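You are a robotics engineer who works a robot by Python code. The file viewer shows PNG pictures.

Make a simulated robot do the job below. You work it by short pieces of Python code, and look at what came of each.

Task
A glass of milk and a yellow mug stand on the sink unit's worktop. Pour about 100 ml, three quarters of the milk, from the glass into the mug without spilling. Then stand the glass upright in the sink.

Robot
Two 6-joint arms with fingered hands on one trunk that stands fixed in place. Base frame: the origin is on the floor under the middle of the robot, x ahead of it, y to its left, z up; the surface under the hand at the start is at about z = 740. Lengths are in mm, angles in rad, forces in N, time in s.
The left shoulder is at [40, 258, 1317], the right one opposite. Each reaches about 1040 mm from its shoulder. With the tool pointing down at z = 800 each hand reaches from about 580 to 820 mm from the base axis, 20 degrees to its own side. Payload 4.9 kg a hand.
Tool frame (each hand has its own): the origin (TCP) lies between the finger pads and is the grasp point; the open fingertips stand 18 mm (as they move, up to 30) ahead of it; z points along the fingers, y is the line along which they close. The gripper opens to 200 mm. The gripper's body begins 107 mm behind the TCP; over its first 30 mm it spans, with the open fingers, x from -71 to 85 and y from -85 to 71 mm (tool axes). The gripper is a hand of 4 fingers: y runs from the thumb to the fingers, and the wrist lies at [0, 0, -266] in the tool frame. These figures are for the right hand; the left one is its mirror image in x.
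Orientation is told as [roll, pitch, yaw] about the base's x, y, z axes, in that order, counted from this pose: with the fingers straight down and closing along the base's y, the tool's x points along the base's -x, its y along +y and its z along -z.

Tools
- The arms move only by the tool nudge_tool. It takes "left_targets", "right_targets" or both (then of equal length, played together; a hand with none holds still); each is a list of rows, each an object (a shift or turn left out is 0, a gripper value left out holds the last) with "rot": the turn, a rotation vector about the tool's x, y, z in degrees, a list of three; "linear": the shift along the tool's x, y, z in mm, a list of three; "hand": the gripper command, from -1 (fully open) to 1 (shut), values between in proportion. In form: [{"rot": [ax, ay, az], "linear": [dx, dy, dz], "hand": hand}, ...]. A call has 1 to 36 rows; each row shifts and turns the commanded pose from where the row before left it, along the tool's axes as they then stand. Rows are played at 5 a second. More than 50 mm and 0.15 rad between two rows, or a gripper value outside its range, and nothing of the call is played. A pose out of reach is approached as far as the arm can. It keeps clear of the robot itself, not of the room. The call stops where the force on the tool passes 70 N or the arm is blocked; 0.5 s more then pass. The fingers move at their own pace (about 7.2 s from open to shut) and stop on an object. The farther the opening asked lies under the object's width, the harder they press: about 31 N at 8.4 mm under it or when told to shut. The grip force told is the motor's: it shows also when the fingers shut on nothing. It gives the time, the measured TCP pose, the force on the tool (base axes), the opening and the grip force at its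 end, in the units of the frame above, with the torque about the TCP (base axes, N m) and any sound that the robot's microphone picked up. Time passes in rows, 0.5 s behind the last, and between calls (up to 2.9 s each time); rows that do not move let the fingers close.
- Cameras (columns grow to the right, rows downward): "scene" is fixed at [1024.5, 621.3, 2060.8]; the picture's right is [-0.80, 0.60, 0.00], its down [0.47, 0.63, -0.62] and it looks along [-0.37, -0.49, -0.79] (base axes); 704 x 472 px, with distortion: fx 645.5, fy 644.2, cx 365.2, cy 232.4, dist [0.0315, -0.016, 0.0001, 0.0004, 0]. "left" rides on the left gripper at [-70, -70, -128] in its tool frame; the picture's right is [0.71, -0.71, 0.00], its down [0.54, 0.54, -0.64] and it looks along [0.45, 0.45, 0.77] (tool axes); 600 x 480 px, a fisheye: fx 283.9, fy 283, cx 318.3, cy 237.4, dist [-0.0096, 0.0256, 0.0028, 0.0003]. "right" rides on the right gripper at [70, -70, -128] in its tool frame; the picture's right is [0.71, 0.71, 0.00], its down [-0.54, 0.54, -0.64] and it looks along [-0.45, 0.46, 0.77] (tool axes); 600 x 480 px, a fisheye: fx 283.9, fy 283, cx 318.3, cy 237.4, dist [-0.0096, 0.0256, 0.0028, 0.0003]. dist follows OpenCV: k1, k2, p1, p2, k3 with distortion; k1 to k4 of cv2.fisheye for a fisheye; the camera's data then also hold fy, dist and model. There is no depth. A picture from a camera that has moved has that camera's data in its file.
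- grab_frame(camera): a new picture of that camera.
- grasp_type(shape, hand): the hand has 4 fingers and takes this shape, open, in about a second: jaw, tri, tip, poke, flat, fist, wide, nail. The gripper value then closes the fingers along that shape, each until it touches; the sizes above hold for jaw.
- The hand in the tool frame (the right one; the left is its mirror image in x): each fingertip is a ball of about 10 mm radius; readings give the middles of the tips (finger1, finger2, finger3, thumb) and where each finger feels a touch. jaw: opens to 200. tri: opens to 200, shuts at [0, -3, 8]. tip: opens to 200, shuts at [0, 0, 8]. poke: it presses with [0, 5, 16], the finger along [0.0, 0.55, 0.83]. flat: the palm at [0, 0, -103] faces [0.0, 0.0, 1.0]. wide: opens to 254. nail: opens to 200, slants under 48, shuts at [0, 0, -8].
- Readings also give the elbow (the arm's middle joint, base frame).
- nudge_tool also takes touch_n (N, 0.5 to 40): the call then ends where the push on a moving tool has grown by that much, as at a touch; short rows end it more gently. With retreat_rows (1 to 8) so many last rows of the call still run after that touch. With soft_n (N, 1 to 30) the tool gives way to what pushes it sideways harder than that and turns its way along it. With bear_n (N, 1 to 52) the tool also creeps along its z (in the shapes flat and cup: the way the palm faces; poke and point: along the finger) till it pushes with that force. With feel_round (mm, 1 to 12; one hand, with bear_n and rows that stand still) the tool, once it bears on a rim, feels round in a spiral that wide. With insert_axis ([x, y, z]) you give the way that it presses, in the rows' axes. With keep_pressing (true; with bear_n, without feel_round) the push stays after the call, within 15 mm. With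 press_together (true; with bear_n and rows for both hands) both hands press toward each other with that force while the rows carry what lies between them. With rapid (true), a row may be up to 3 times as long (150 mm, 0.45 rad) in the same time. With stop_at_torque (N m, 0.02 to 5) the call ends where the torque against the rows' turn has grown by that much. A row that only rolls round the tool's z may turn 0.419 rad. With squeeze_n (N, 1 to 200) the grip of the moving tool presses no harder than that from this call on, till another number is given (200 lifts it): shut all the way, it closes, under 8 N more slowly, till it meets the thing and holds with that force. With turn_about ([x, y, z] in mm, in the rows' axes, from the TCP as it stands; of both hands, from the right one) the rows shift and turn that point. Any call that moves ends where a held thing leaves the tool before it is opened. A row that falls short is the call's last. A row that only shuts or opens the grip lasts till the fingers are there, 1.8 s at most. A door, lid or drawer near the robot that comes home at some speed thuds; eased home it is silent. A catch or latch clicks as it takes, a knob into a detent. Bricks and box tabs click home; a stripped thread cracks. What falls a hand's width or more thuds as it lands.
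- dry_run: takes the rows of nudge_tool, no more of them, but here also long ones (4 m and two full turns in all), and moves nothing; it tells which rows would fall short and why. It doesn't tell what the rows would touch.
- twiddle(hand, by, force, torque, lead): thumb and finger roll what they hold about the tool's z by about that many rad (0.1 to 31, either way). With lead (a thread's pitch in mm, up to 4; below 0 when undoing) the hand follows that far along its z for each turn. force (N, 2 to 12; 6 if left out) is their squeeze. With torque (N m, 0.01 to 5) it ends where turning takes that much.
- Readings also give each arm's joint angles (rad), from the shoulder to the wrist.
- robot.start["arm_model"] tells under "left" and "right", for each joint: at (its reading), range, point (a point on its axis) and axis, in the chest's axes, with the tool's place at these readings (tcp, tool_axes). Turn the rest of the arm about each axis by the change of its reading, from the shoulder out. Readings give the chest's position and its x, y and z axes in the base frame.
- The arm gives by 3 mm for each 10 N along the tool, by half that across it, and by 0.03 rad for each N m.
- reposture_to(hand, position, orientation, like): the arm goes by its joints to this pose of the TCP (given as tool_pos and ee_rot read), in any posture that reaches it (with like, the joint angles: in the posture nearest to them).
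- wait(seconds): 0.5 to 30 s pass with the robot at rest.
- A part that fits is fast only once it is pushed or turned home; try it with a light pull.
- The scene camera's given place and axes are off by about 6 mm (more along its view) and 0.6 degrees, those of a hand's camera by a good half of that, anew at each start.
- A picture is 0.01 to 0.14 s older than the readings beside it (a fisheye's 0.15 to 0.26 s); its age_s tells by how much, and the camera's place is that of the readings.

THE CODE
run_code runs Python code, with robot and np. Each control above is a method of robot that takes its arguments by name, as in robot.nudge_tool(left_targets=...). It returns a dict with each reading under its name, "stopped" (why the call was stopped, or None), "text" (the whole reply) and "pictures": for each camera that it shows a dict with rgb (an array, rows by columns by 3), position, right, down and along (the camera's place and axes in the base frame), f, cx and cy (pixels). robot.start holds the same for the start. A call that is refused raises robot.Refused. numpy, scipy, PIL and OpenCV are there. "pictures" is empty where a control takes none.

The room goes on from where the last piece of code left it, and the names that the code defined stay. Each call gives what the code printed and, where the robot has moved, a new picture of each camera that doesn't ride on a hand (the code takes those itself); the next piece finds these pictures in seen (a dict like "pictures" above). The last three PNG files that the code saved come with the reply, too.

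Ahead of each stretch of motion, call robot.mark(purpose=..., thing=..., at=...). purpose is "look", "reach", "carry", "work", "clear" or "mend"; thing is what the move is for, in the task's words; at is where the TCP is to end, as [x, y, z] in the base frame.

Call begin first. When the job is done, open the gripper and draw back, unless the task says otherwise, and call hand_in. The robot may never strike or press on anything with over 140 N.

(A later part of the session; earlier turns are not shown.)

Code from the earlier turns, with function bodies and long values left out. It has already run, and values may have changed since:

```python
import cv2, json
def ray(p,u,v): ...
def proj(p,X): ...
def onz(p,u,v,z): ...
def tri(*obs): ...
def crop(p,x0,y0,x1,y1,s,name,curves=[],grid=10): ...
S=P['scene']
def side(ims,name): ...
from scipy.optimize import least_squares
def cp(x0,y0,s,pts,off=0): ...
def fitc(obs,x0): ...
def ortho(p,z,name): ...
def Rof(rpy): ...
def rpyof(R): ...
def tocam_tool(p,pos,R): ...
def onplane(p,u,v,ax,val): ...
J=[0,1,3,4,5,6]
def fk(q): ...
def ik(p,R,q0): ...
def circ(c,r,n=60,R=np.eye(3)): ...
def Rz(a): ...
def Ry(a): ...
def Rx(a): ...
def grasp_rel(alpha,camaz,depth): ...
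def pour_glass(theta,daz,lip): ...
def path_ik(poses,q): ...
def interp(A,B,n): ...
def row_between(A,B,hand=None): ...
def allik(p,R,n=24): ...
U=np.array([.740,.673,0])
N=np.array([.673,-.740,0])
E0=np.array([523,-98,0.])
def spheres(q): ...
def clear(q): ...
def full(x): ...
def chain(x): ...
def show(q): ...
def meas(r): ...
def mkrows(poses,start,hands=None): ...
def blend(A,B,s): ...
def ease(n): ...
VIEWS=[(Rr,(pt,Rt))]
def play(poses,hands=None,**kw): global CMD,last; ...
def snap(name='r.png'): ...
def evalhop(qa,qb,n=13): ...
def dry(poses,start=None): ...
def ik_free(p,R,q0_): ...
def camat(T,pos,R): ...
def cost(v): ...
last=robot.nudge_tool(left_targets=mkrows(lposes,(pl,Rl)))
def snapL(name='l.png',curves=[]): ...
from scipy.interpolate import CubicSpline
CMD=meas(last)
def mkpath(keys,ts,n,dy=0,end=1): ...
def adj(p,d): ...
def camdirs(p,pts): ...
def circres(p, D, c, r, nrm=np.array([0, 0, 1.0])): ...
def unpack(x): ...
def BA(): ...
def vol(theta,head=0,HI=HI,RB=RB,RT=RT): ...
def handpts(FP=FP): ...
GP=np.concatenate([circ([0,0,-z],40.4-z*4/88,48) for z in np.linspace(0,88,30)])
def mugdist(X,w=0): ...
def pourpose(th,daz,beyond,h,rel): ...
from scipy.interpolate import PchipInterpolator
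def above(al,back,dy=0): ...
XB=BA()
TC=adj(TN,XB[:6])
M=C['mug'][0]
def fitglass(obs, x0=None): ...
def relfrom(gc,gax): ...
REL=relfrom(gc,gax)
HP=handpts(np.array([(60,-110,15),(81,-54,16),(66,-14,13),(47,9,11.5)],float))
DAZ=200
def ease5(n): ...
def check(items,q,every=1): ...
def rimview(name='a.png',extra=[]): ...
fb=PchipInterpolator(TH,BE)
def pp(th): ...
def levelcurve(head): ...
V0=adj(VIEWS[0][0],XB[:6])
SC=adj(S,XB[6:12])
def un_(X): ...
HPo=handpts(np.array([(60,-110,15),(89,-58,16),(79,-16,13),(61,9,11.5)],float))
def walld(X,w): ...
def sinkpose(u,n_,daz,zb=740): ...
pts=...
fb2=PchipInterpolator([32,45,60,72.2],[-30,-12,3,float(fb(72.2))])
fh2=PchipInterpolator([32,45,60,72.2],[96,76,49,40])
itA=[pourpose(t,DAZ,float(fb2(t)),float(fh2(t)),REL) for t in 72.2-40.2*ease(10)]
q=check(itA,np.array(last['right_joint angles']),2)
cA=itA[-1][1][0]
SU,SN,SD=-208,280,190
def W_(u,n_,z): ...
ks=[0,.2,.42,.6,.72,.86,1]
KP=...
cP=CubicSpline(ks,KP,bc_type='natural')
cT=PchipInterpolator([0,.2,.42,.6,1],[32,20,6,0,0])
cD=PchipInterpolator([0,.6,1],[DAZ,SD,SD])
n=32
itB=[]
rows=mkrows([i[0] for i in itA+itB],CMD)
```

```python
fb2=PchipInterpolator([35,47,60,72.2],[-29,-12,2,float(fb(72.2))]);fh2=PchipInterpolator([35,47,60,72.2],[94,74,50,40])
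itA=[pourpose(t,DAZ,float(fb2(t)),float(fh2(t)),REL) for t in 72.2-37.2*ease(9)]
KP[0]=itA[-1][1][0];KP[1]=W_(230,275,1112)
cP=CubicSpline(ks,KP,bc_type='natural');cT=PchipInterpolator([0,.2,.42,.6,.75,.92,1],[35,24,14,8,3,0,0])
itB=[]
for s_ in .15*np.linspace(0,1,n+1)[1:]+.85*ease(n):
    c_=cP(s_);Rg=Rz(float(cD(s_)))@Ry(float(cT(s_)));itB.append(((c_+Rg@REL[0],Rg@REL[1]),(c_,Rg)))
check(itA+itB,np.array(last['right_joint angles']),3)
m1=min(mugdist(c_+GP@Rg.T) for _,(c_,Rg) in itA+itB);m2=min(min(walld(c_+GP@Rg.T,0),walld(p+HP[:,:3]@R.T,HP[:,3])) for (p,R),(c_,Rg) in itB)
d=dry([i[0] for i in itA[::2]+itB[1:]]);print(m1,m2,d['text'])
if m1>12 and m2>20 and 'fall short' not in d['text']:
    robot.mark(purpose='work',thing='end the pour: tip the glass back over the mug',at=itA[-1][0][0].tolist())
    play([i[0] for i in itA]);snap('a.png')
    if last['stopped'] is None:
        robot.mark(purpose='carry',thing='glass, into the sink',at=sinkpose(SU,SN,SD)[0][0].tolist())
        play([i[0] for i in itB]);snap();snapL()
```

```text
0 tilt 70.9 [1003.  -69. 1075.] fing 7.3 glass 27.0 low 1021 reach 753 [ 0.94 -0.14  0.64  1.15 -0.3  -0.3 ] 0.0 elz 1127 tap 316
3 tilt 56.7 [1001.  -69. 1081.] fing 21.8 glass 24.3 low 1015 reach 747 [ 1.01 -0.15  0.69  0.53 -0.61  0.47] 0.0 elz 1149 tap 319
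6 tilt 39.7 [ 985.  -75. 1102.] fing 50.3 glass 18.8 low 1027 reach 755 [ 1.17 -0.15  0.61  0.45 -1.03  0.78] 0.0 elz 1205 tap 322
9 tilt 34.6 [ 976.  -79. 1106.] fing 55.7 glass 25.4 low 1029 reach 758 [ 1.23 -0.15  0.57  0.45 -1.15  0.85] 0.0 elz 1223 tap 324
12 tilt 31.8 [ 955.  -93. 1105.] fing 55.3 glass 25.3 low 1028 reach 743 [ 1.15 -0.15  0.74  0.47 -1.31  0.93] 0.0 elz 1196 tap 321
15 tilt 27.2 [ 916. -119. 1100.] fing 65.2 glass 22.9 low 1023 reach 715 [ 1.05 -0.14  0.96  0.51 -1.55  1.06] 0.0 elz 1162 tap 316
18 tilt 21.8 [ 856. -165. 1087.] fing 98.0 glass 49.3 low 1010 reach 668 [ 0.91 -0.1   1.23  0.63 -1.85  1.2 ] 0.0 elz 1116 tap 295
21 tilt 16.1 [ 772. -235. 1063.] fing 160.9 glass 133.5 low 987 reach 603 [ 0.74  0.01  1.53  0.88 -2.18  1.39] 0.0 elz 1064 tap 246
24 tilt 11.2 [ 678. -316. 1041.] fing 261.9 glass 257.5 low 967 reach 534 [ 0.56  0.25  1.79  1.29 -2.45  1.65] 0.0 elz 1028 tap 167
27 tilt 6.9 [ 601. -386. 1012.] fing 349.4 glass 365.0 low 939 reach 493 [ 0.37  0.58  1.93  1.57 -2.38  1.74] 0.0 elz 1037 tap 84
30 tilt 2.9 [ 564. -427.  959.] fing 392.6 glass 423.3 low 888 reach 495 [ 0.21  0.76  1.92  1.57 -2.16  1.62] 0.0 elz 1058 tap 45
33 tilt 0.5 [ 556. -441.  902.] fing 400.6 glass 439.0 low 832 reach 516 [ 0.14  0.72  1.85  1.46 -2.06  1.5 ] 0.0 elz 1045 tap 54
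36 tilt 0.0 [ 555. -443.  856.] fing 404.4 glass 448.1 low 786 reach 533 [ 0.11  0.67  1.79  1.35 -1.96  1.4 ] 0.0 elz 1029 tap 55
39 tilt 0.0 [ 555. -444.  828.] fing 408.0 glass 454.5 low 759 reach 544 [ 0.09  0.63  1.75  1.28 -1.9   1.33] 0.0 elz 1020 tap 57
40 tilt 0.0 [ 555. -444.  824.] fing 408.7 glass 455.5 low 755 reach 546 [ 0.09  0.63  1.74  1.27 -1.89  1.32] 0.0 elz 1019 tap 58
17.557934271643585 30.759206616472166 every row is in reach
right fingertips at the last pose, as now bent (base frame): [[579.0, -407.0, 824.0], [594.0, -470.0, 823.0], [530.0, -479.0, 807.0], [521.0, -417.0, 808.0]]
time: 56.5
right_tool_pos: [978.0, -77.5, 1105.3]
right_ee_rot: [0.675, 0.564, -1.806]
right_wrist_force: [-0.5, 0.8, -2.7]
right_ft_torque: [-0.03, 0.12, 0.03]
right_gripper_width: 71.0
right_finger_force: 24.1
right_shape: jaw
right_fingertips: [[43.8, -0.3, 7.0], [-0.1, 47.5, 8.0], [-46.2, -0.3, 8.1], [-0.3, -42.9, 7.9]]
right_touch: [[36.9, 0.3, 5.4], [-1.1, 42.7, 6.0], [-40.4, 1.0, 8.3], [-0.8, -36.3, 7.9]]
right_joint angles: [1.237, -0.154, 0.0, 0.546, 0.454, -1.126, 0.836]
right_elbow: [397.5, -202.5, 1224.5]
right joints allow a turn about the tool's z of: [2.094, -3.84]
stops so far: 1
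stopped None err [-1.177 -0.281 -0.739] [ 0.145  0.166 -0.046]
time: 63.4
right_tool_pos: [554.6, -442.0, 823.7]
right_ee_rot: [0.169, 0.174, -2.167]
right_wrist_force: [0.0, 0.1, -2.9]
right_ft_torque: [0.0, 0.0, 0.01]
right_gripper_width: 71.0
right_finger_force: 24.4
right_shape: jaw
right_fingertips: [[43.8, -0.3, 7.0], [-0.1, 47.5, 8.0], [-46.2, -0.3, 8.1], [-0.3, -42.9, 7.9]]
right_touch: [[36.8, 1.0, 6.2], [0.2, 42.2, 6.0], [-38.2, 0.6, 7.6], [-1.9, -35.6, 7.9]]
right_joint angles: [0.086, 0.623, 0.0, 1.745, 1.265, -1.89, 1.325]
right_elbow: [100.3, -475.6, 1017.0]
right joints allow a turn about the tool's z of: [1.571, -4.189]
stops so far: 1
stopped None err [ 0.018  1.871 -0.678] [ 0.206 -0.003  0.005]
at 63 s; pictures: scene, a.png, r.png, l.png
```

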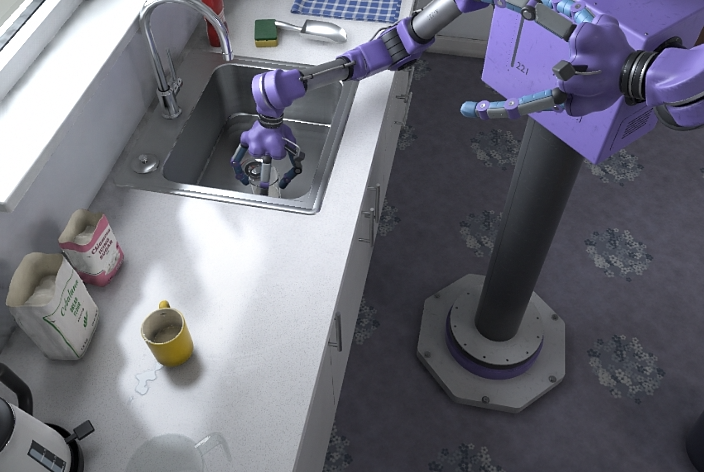

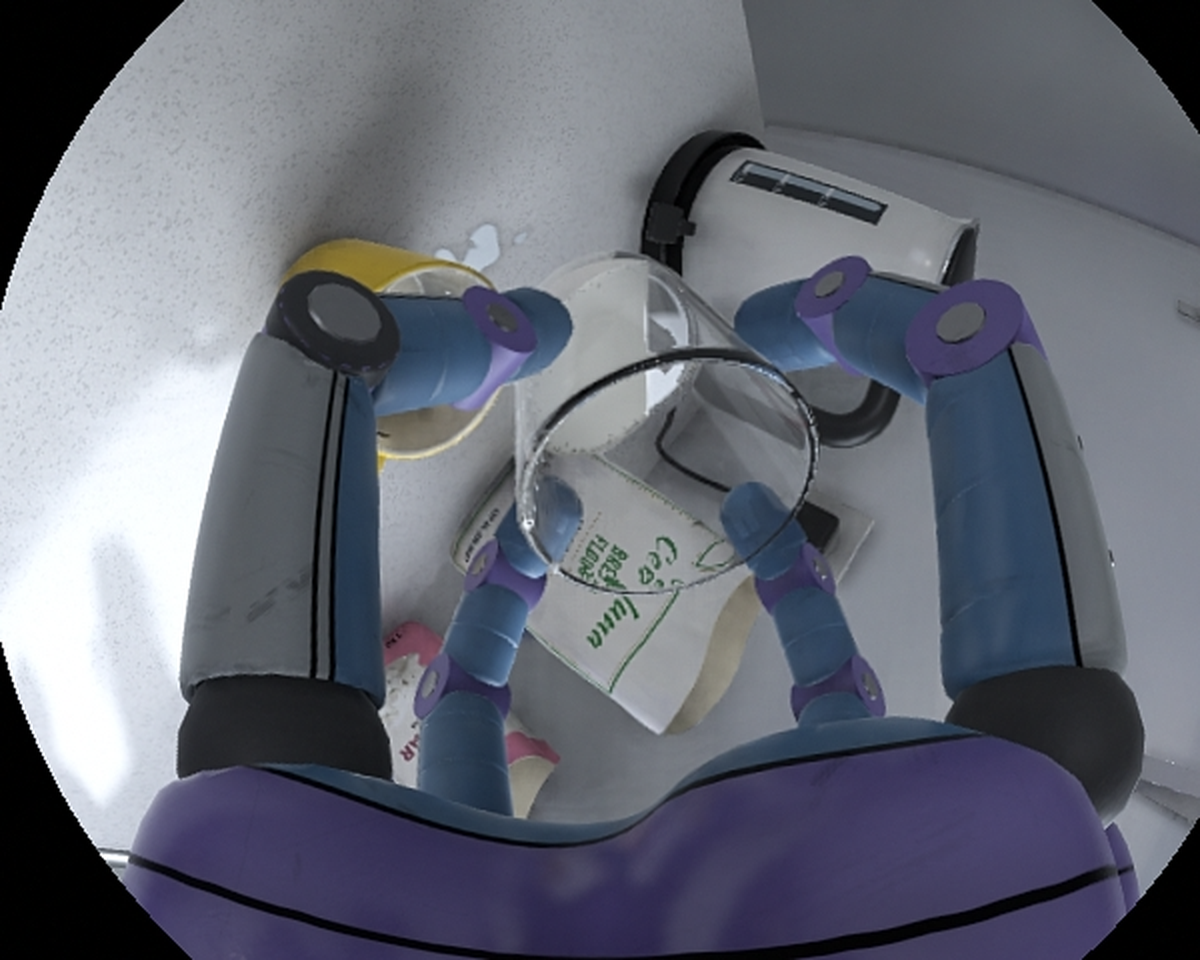

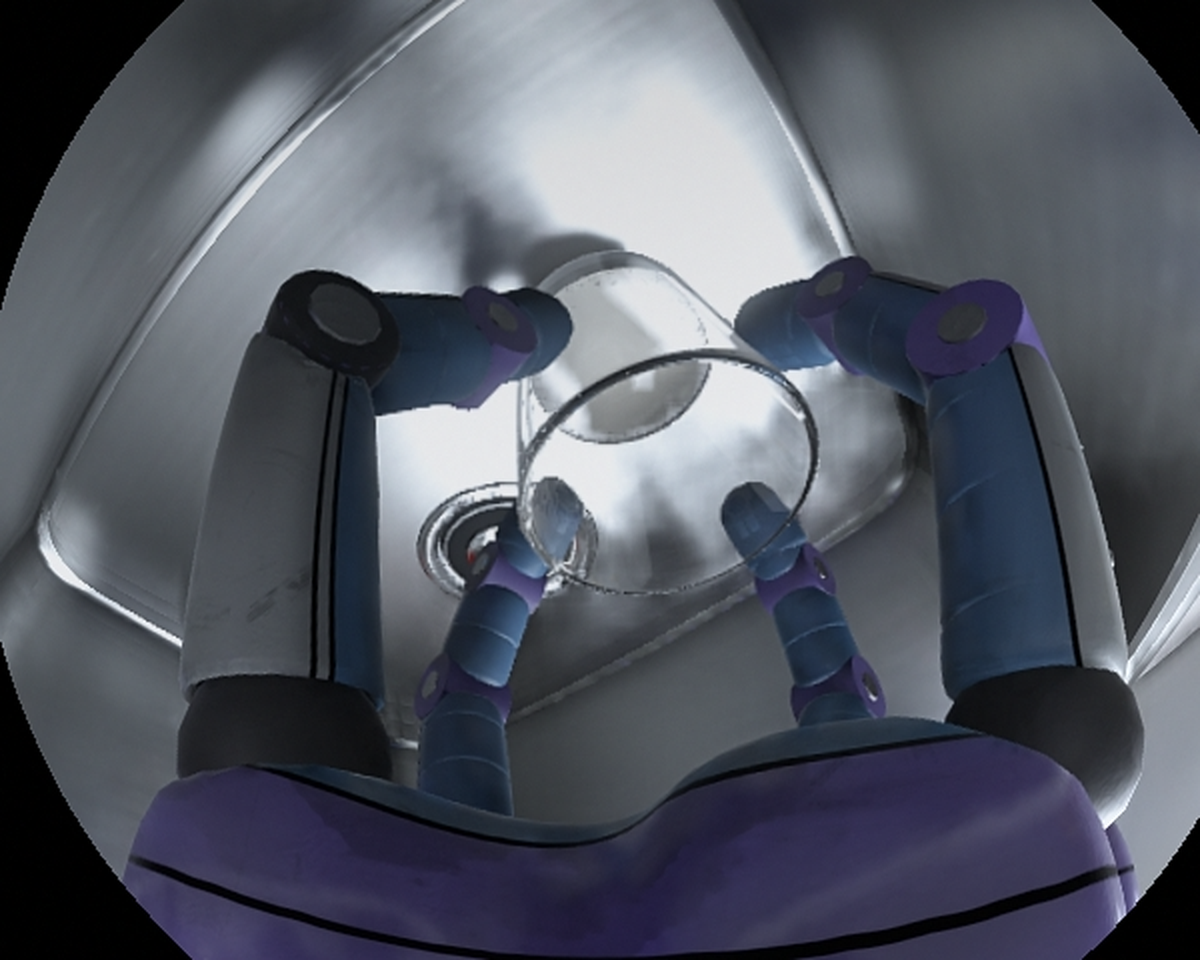

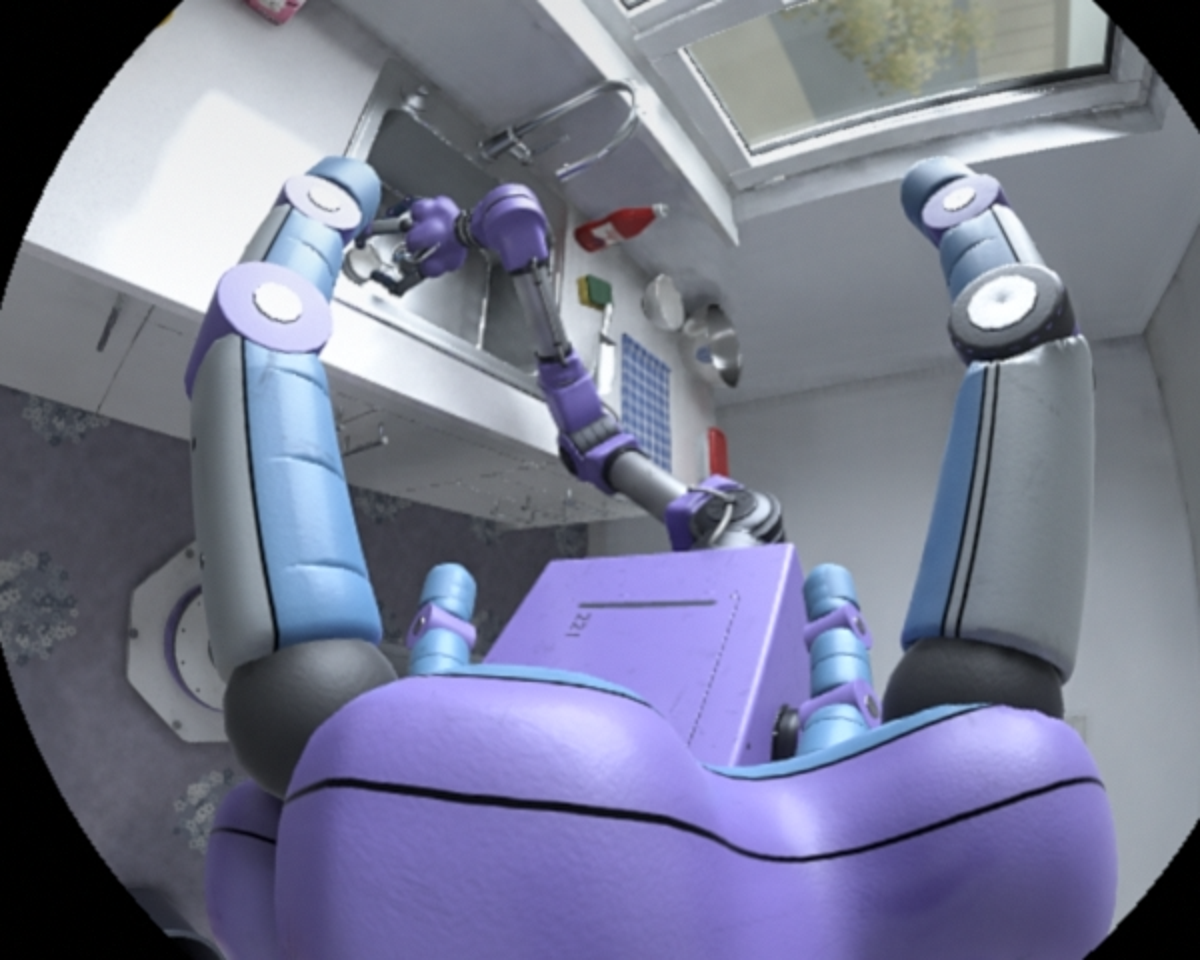

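```python
p=VIEWS[-1][0];t=dict(TC);t['rgb']=p['rgb'];Rg=REL[1].T;c=-Rg@REL[0]
side([crop(t,250,115,370,235,6,'a.png',[(circ(c+Rg[:,2]*(-80.2+h),34.6,R=Rg),col) for h,col in [(0,(0,0,255)),(9,(255,0,0))]],grid=20),crop(t,250,115,370,235,6,'a.png',grid=20)],'a.png')
robot.mark(purpose='carry',thing='glass, onto the sink floor',at=sinkpose(SU,SN,SD)[0][0].tolist())
play([(CMD[0]-[0,0,z],CMD[1]) for z in np.cumsum([3,3,2.5,2]+[1.5]*9)],touch_n=3.0);snap()
```

```text
time: 65.2
right_tool_pos: [554.6, -442.0, 814.5]
right_ee_rot: [0.169, 0.174, -2.168]
right_wrist_force: [-0.7, 0.4, -1.6]
right_ft_torque: [0.0, 0.06, 0.06]
right_gripper_width: 71.4
right_finger_force: 23.8
right_shape: jaw
right_fingertips: [[43.8, -0.3, 7.0], [-0.1, 47.5, 8.0], [-45.8, -0.1, 6.9], [-0.3, -42.9, 7.9]]
right_touch: [[37.2, 1.0, 5.0], [0.3, 42.1, 5.6], [-38.8, 0.0, 8.2], [-1.0, -36.3, 8.0]]
right_joint angles: [0.082, 0.607, 0.0, 1.728, 1.237, -1.869, 1.302]
right_elbow: [99.5, -471.6, 1013.6]
right joints allow a turn about the tool's z of: [1.571, -4.189]
stops so far: 1
stopped in row 6 (right hand): the force on the tool changed by as much as was asked; the commanded pose now lies on the row's line, as far along as the tool got
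stopped stopped in row 6 (right hand): the force on the tool changed by as much as was asked; the commanded pose now lies on the row's line, as far along as the tool got err [ 0.018  1.871 14.122] [ 0.206 -0.003 -0.052]
at 65 s; pictures: scene, a.png, r.png
```

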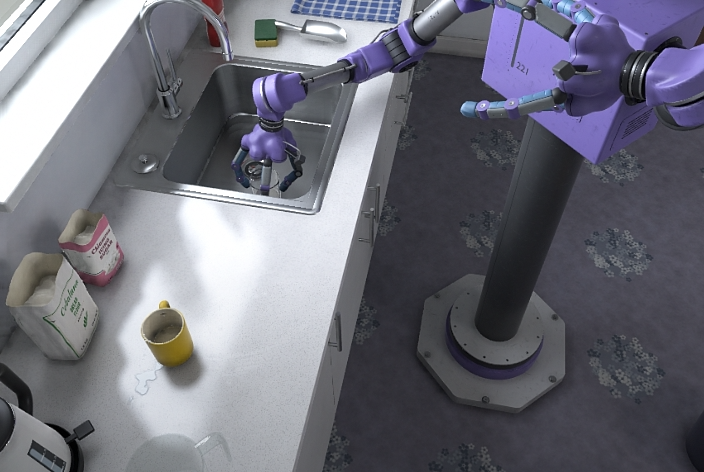

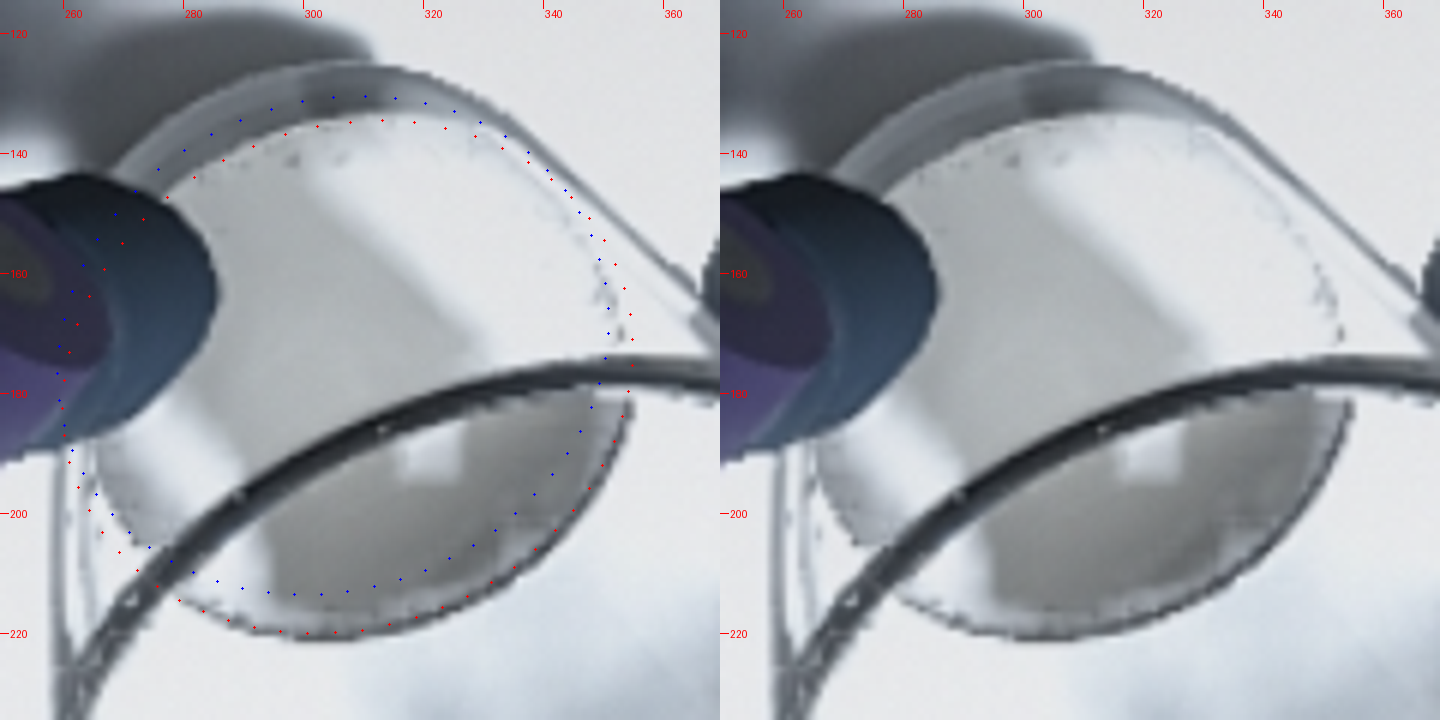

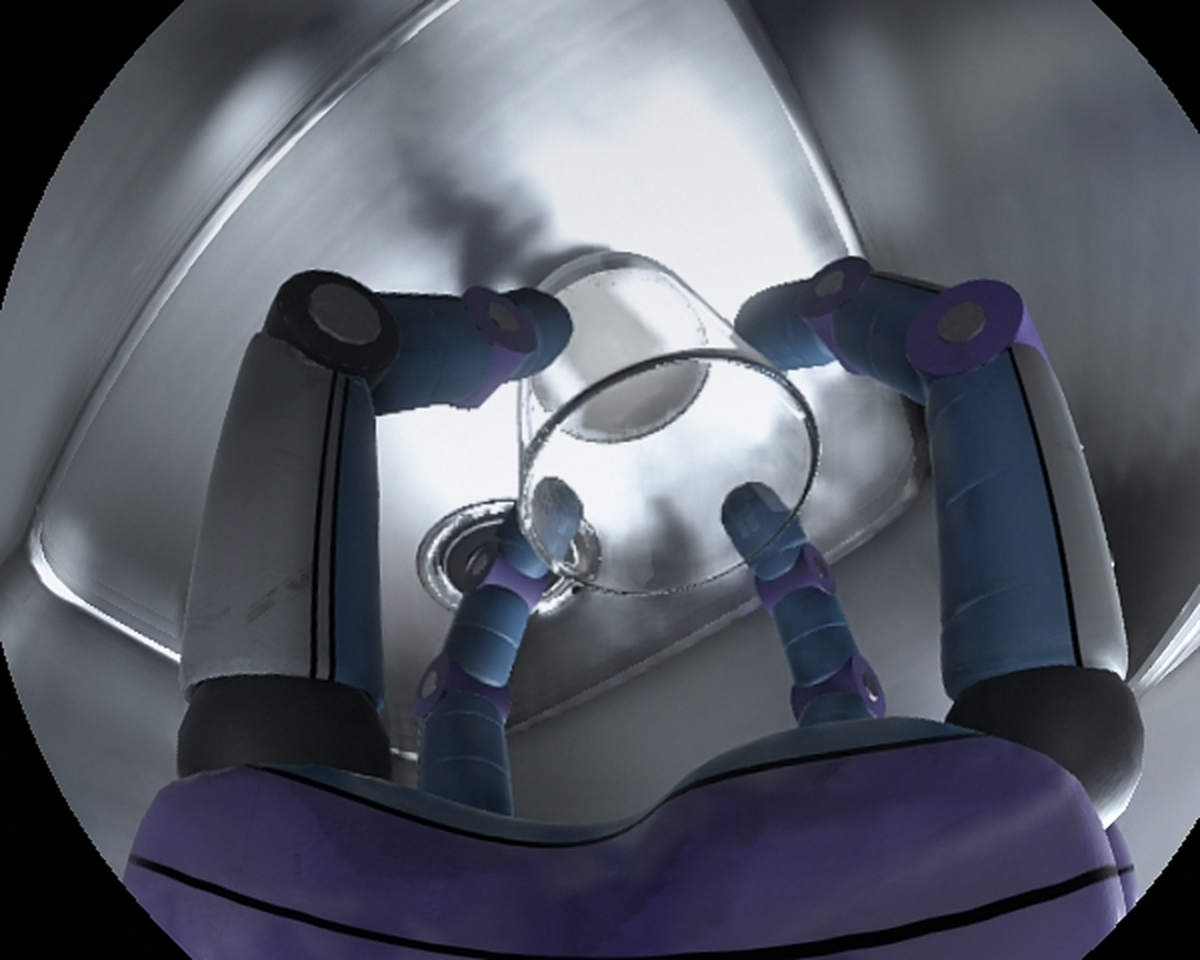

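```python
CMD=(np.r_[CMD[0][:2],815.0],CMD[1])
p0,R0_=CMD;pe=W_(-135,245,1030)
cP=PchipInterpolator([0,.25,.6,1],np.array([p0,p0+[-3,0,55],p0+[4,16,140],pe]));cT=PchipInterpolator([0,.25,1],[0,0,16])
poses=[(cP(s_),Rz(SD)@Ry(float(cT(s_)))@Rz(-SD)@R0_) for s_ in ease(13)]
cg=sinkpose(SU,SN,SD,744)[1][0];GW=cg+GP;q=np.array(last['right_joint angles']);out=[]
HPw=handpts(np.array([(60,-110,15),(91,-59,16),(83,-17,13),(66,9,11.5)],float))
for p,R in [CMD]+poses:
    q,e=ik(p,R,q);X=p+HPw[:,:3]@R.T
    out.append(((np.linalg.norm(X[:,None]-GW[None],axis=2).min(1)-HPw[:,3]).min(),walld(X,HPw[:,3]),clear(q),e))
out=np.array(out);print(out.T.round());d=dry(poses);print(d['text'])
if out[:,0].min()>7 and out[:,1:3].min()>15 and 'fall short' not in d['text']:
    robot.mark(purpose='clear',thing='glass standing in the sink',at=pe.tolist())
    play([CMD]+poses,-.14);snap();snapL()
    sc=robot.grab_frame(camera='scene')['pictures']['scene']
    side([crop(sc,225,140,305,220,9,'a.png'),crop(sc,115,295,215,410,7,'a.png')],'a.png')
```

```text
[[ 12.  12.  11.  14.  17.  32.  55.  80. 101. 121. 138. 148. 154. 156.]
 [ 24.  25.  27.  29.  32.  33.  39.  46.  60.  70.  78.  84.  87.  87.]
 [ 61.  60.  57.  55.  55.  56.  49.  45.  47.  57.  71.  82.  91.  94.]
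 [  0.   0.   0.   0.   0.   0.   0.   0.   0.   0.   0.   0.   0.   0.]]
every row is in reach
right fingertips at the last pose, as now bent (base frame): [[612.0, -333.0, 1037.0], [626.0, -397.0, 1037.0], [568.0, -405.0, 1005.0], [560.0, -343.0, 1006.0]]
time: 69.3
right_tool_pos: [587.9, -369.2, 1028.4]
right_ee_rot: [0.385, 0.362, -2.112]
right_wrist_force: [0.2, -0.6, -0.2]
right_ft_torque: [0.01, -0.01, 0.0]
right_gripper_width: 113.9
right_finger_force: 0.1
right_shape: jaw
right_fingertips: [[67.2, -0.5, 8.4], [-0.2, 66.4, 9.4], [-67.0, 1.2, 8.9], [0.2, -66.6, 7.6]]
right_joint angles: [0.223, 0.737, 0.0, 2.098, 1.463, -2.023, 1.665]
right_elbow: [131.3, -511.8, 1055.4]
right joints allow a turn about the tool's z of: [1.222, -4.538]
stops so far: 1
stopped None err [-0.085  0.955 -1.6  ] [ 0.045 -0.091 -0.114]
at 69 s; pictures: scene, r.png, l.png, a.png
```

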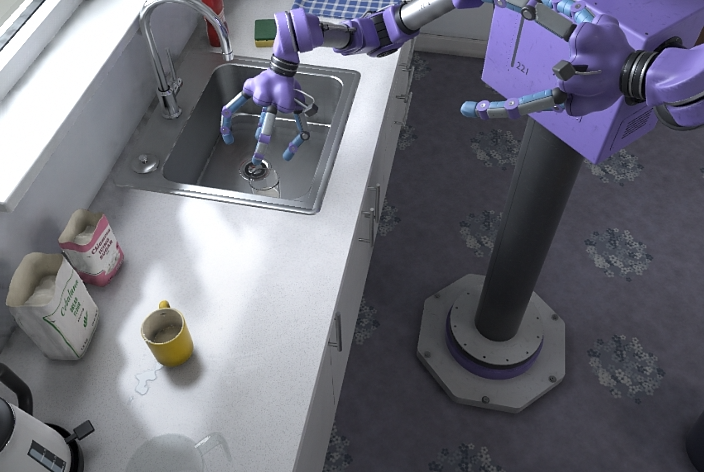

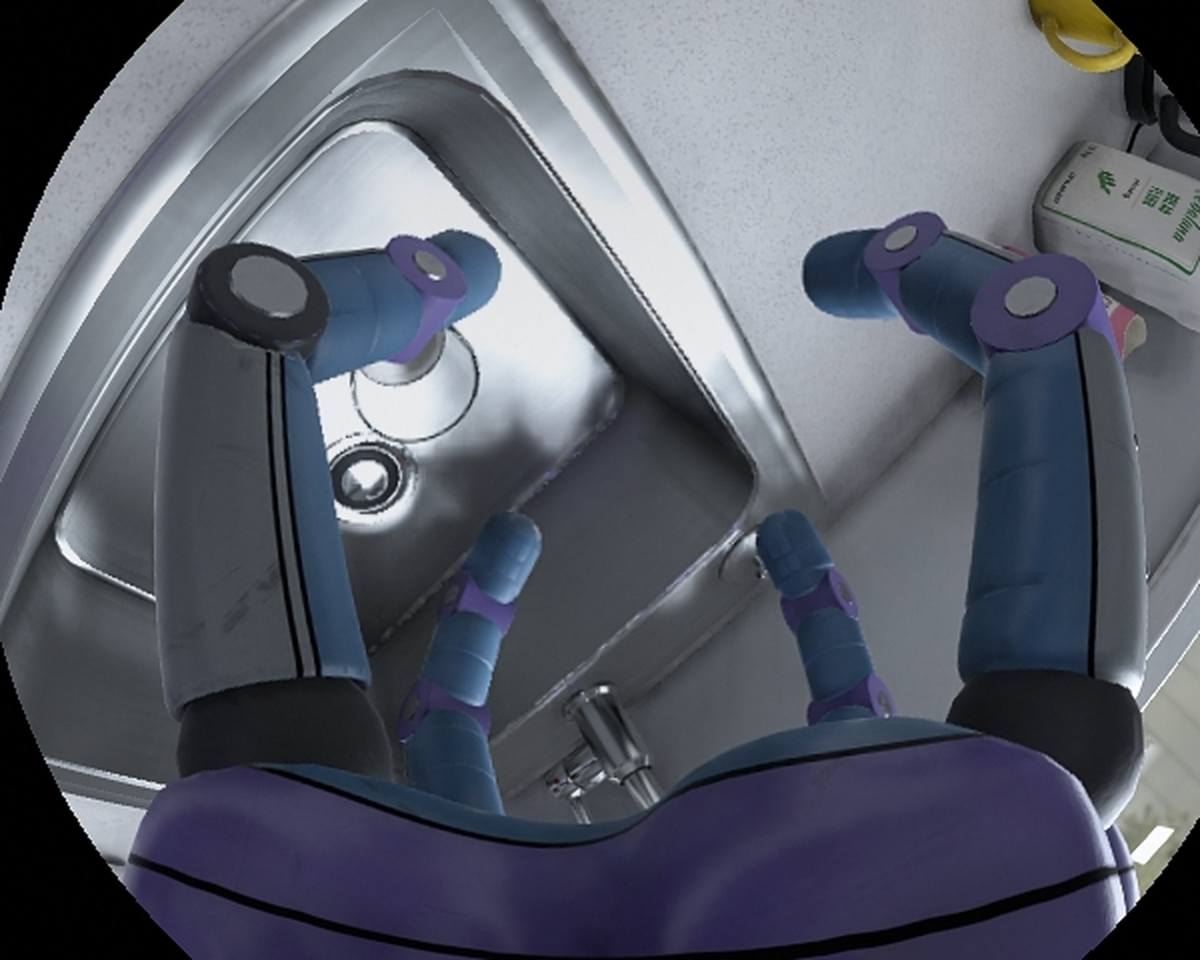

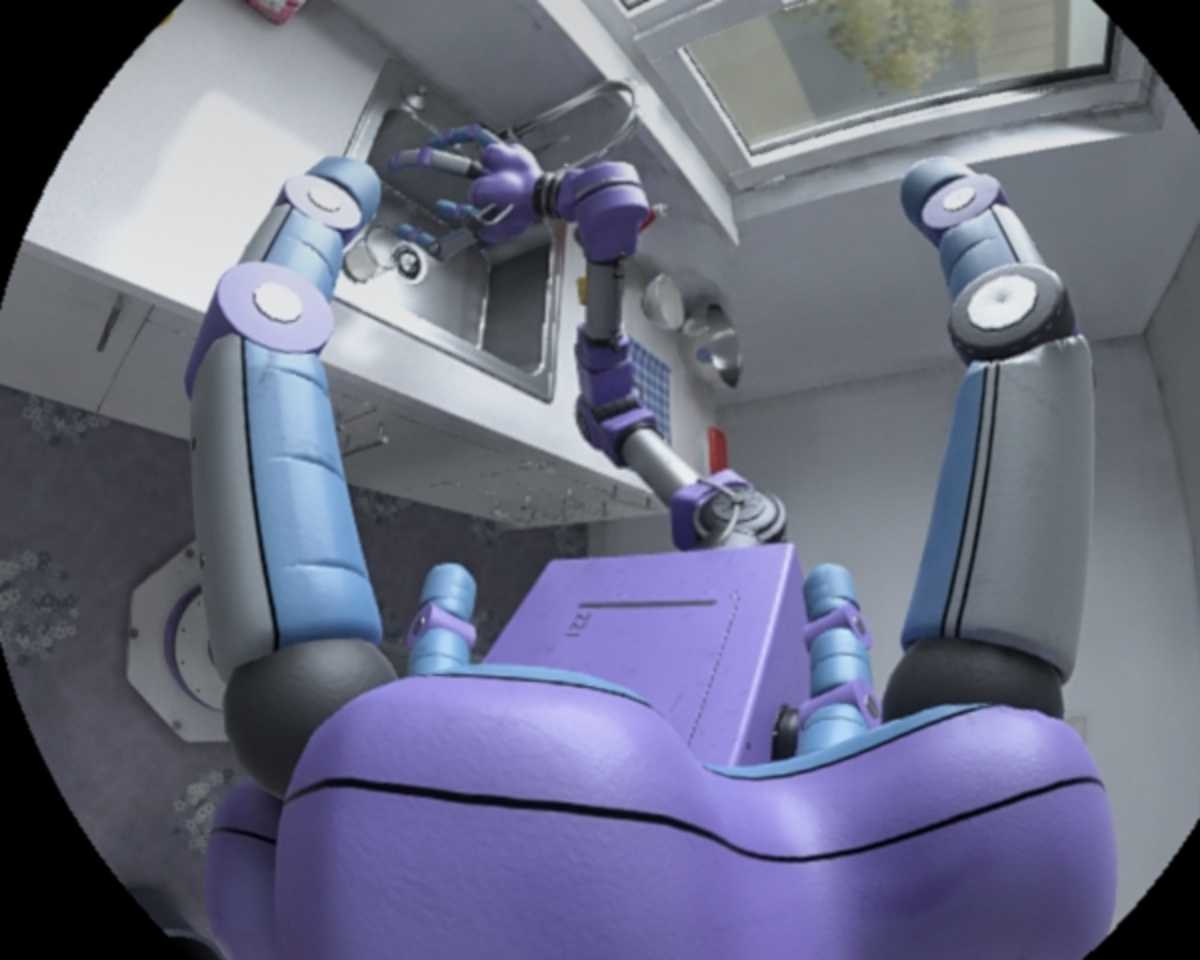

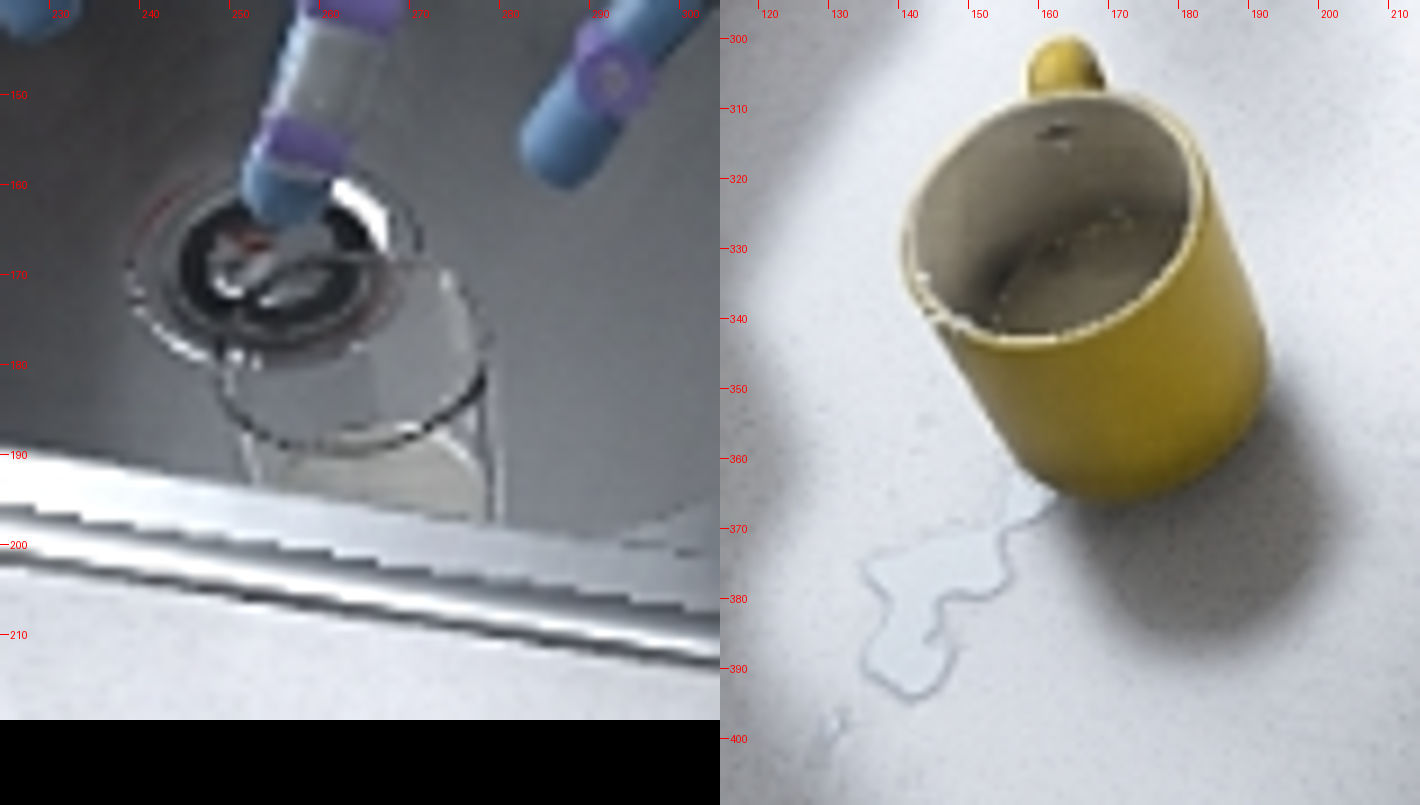

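```python
pts=cp(115,295,7,[(995,295),(1030,252),(1075,225),(1120,210),(1165,207)],720)
s=least_squares(lambda z:[np.hypot(*(onz(SC,u,v,z[0])-M)[:2])-36.3 for u,v in pts],[945]);print('mug level z',s.x,'ml for a 5-8 mm base',[round(np.pi*36**2*(s.x[0]-913.4-b)/1000) for b in (5,8)])
pts=np.array([onz(SC,u,v,914) for u,v in cp(115,295,7,[(1055,503),(1005,540),(1010,585),(945,602),(952,660),(915,698),(865,665),(885,600),(863,560),(930,535),(990,515),(1020,480)],720)])
print('patch mm2',cv2.contourArea(pts[:,:2].astype(np.float32)),'from shoulder',np.linalg.norm(pts.mean(0)-[40,-258,1317]))
```

```text
mug level z [944.372] ml for a 5-8 mm base [106, 94]
patch mm2 1324.571348283207 from shoulder 1093.1156788436415
at 69 s; pictures: none, as the robot has not moved
```

Request:
hand_in()

```text
Handed in.
```

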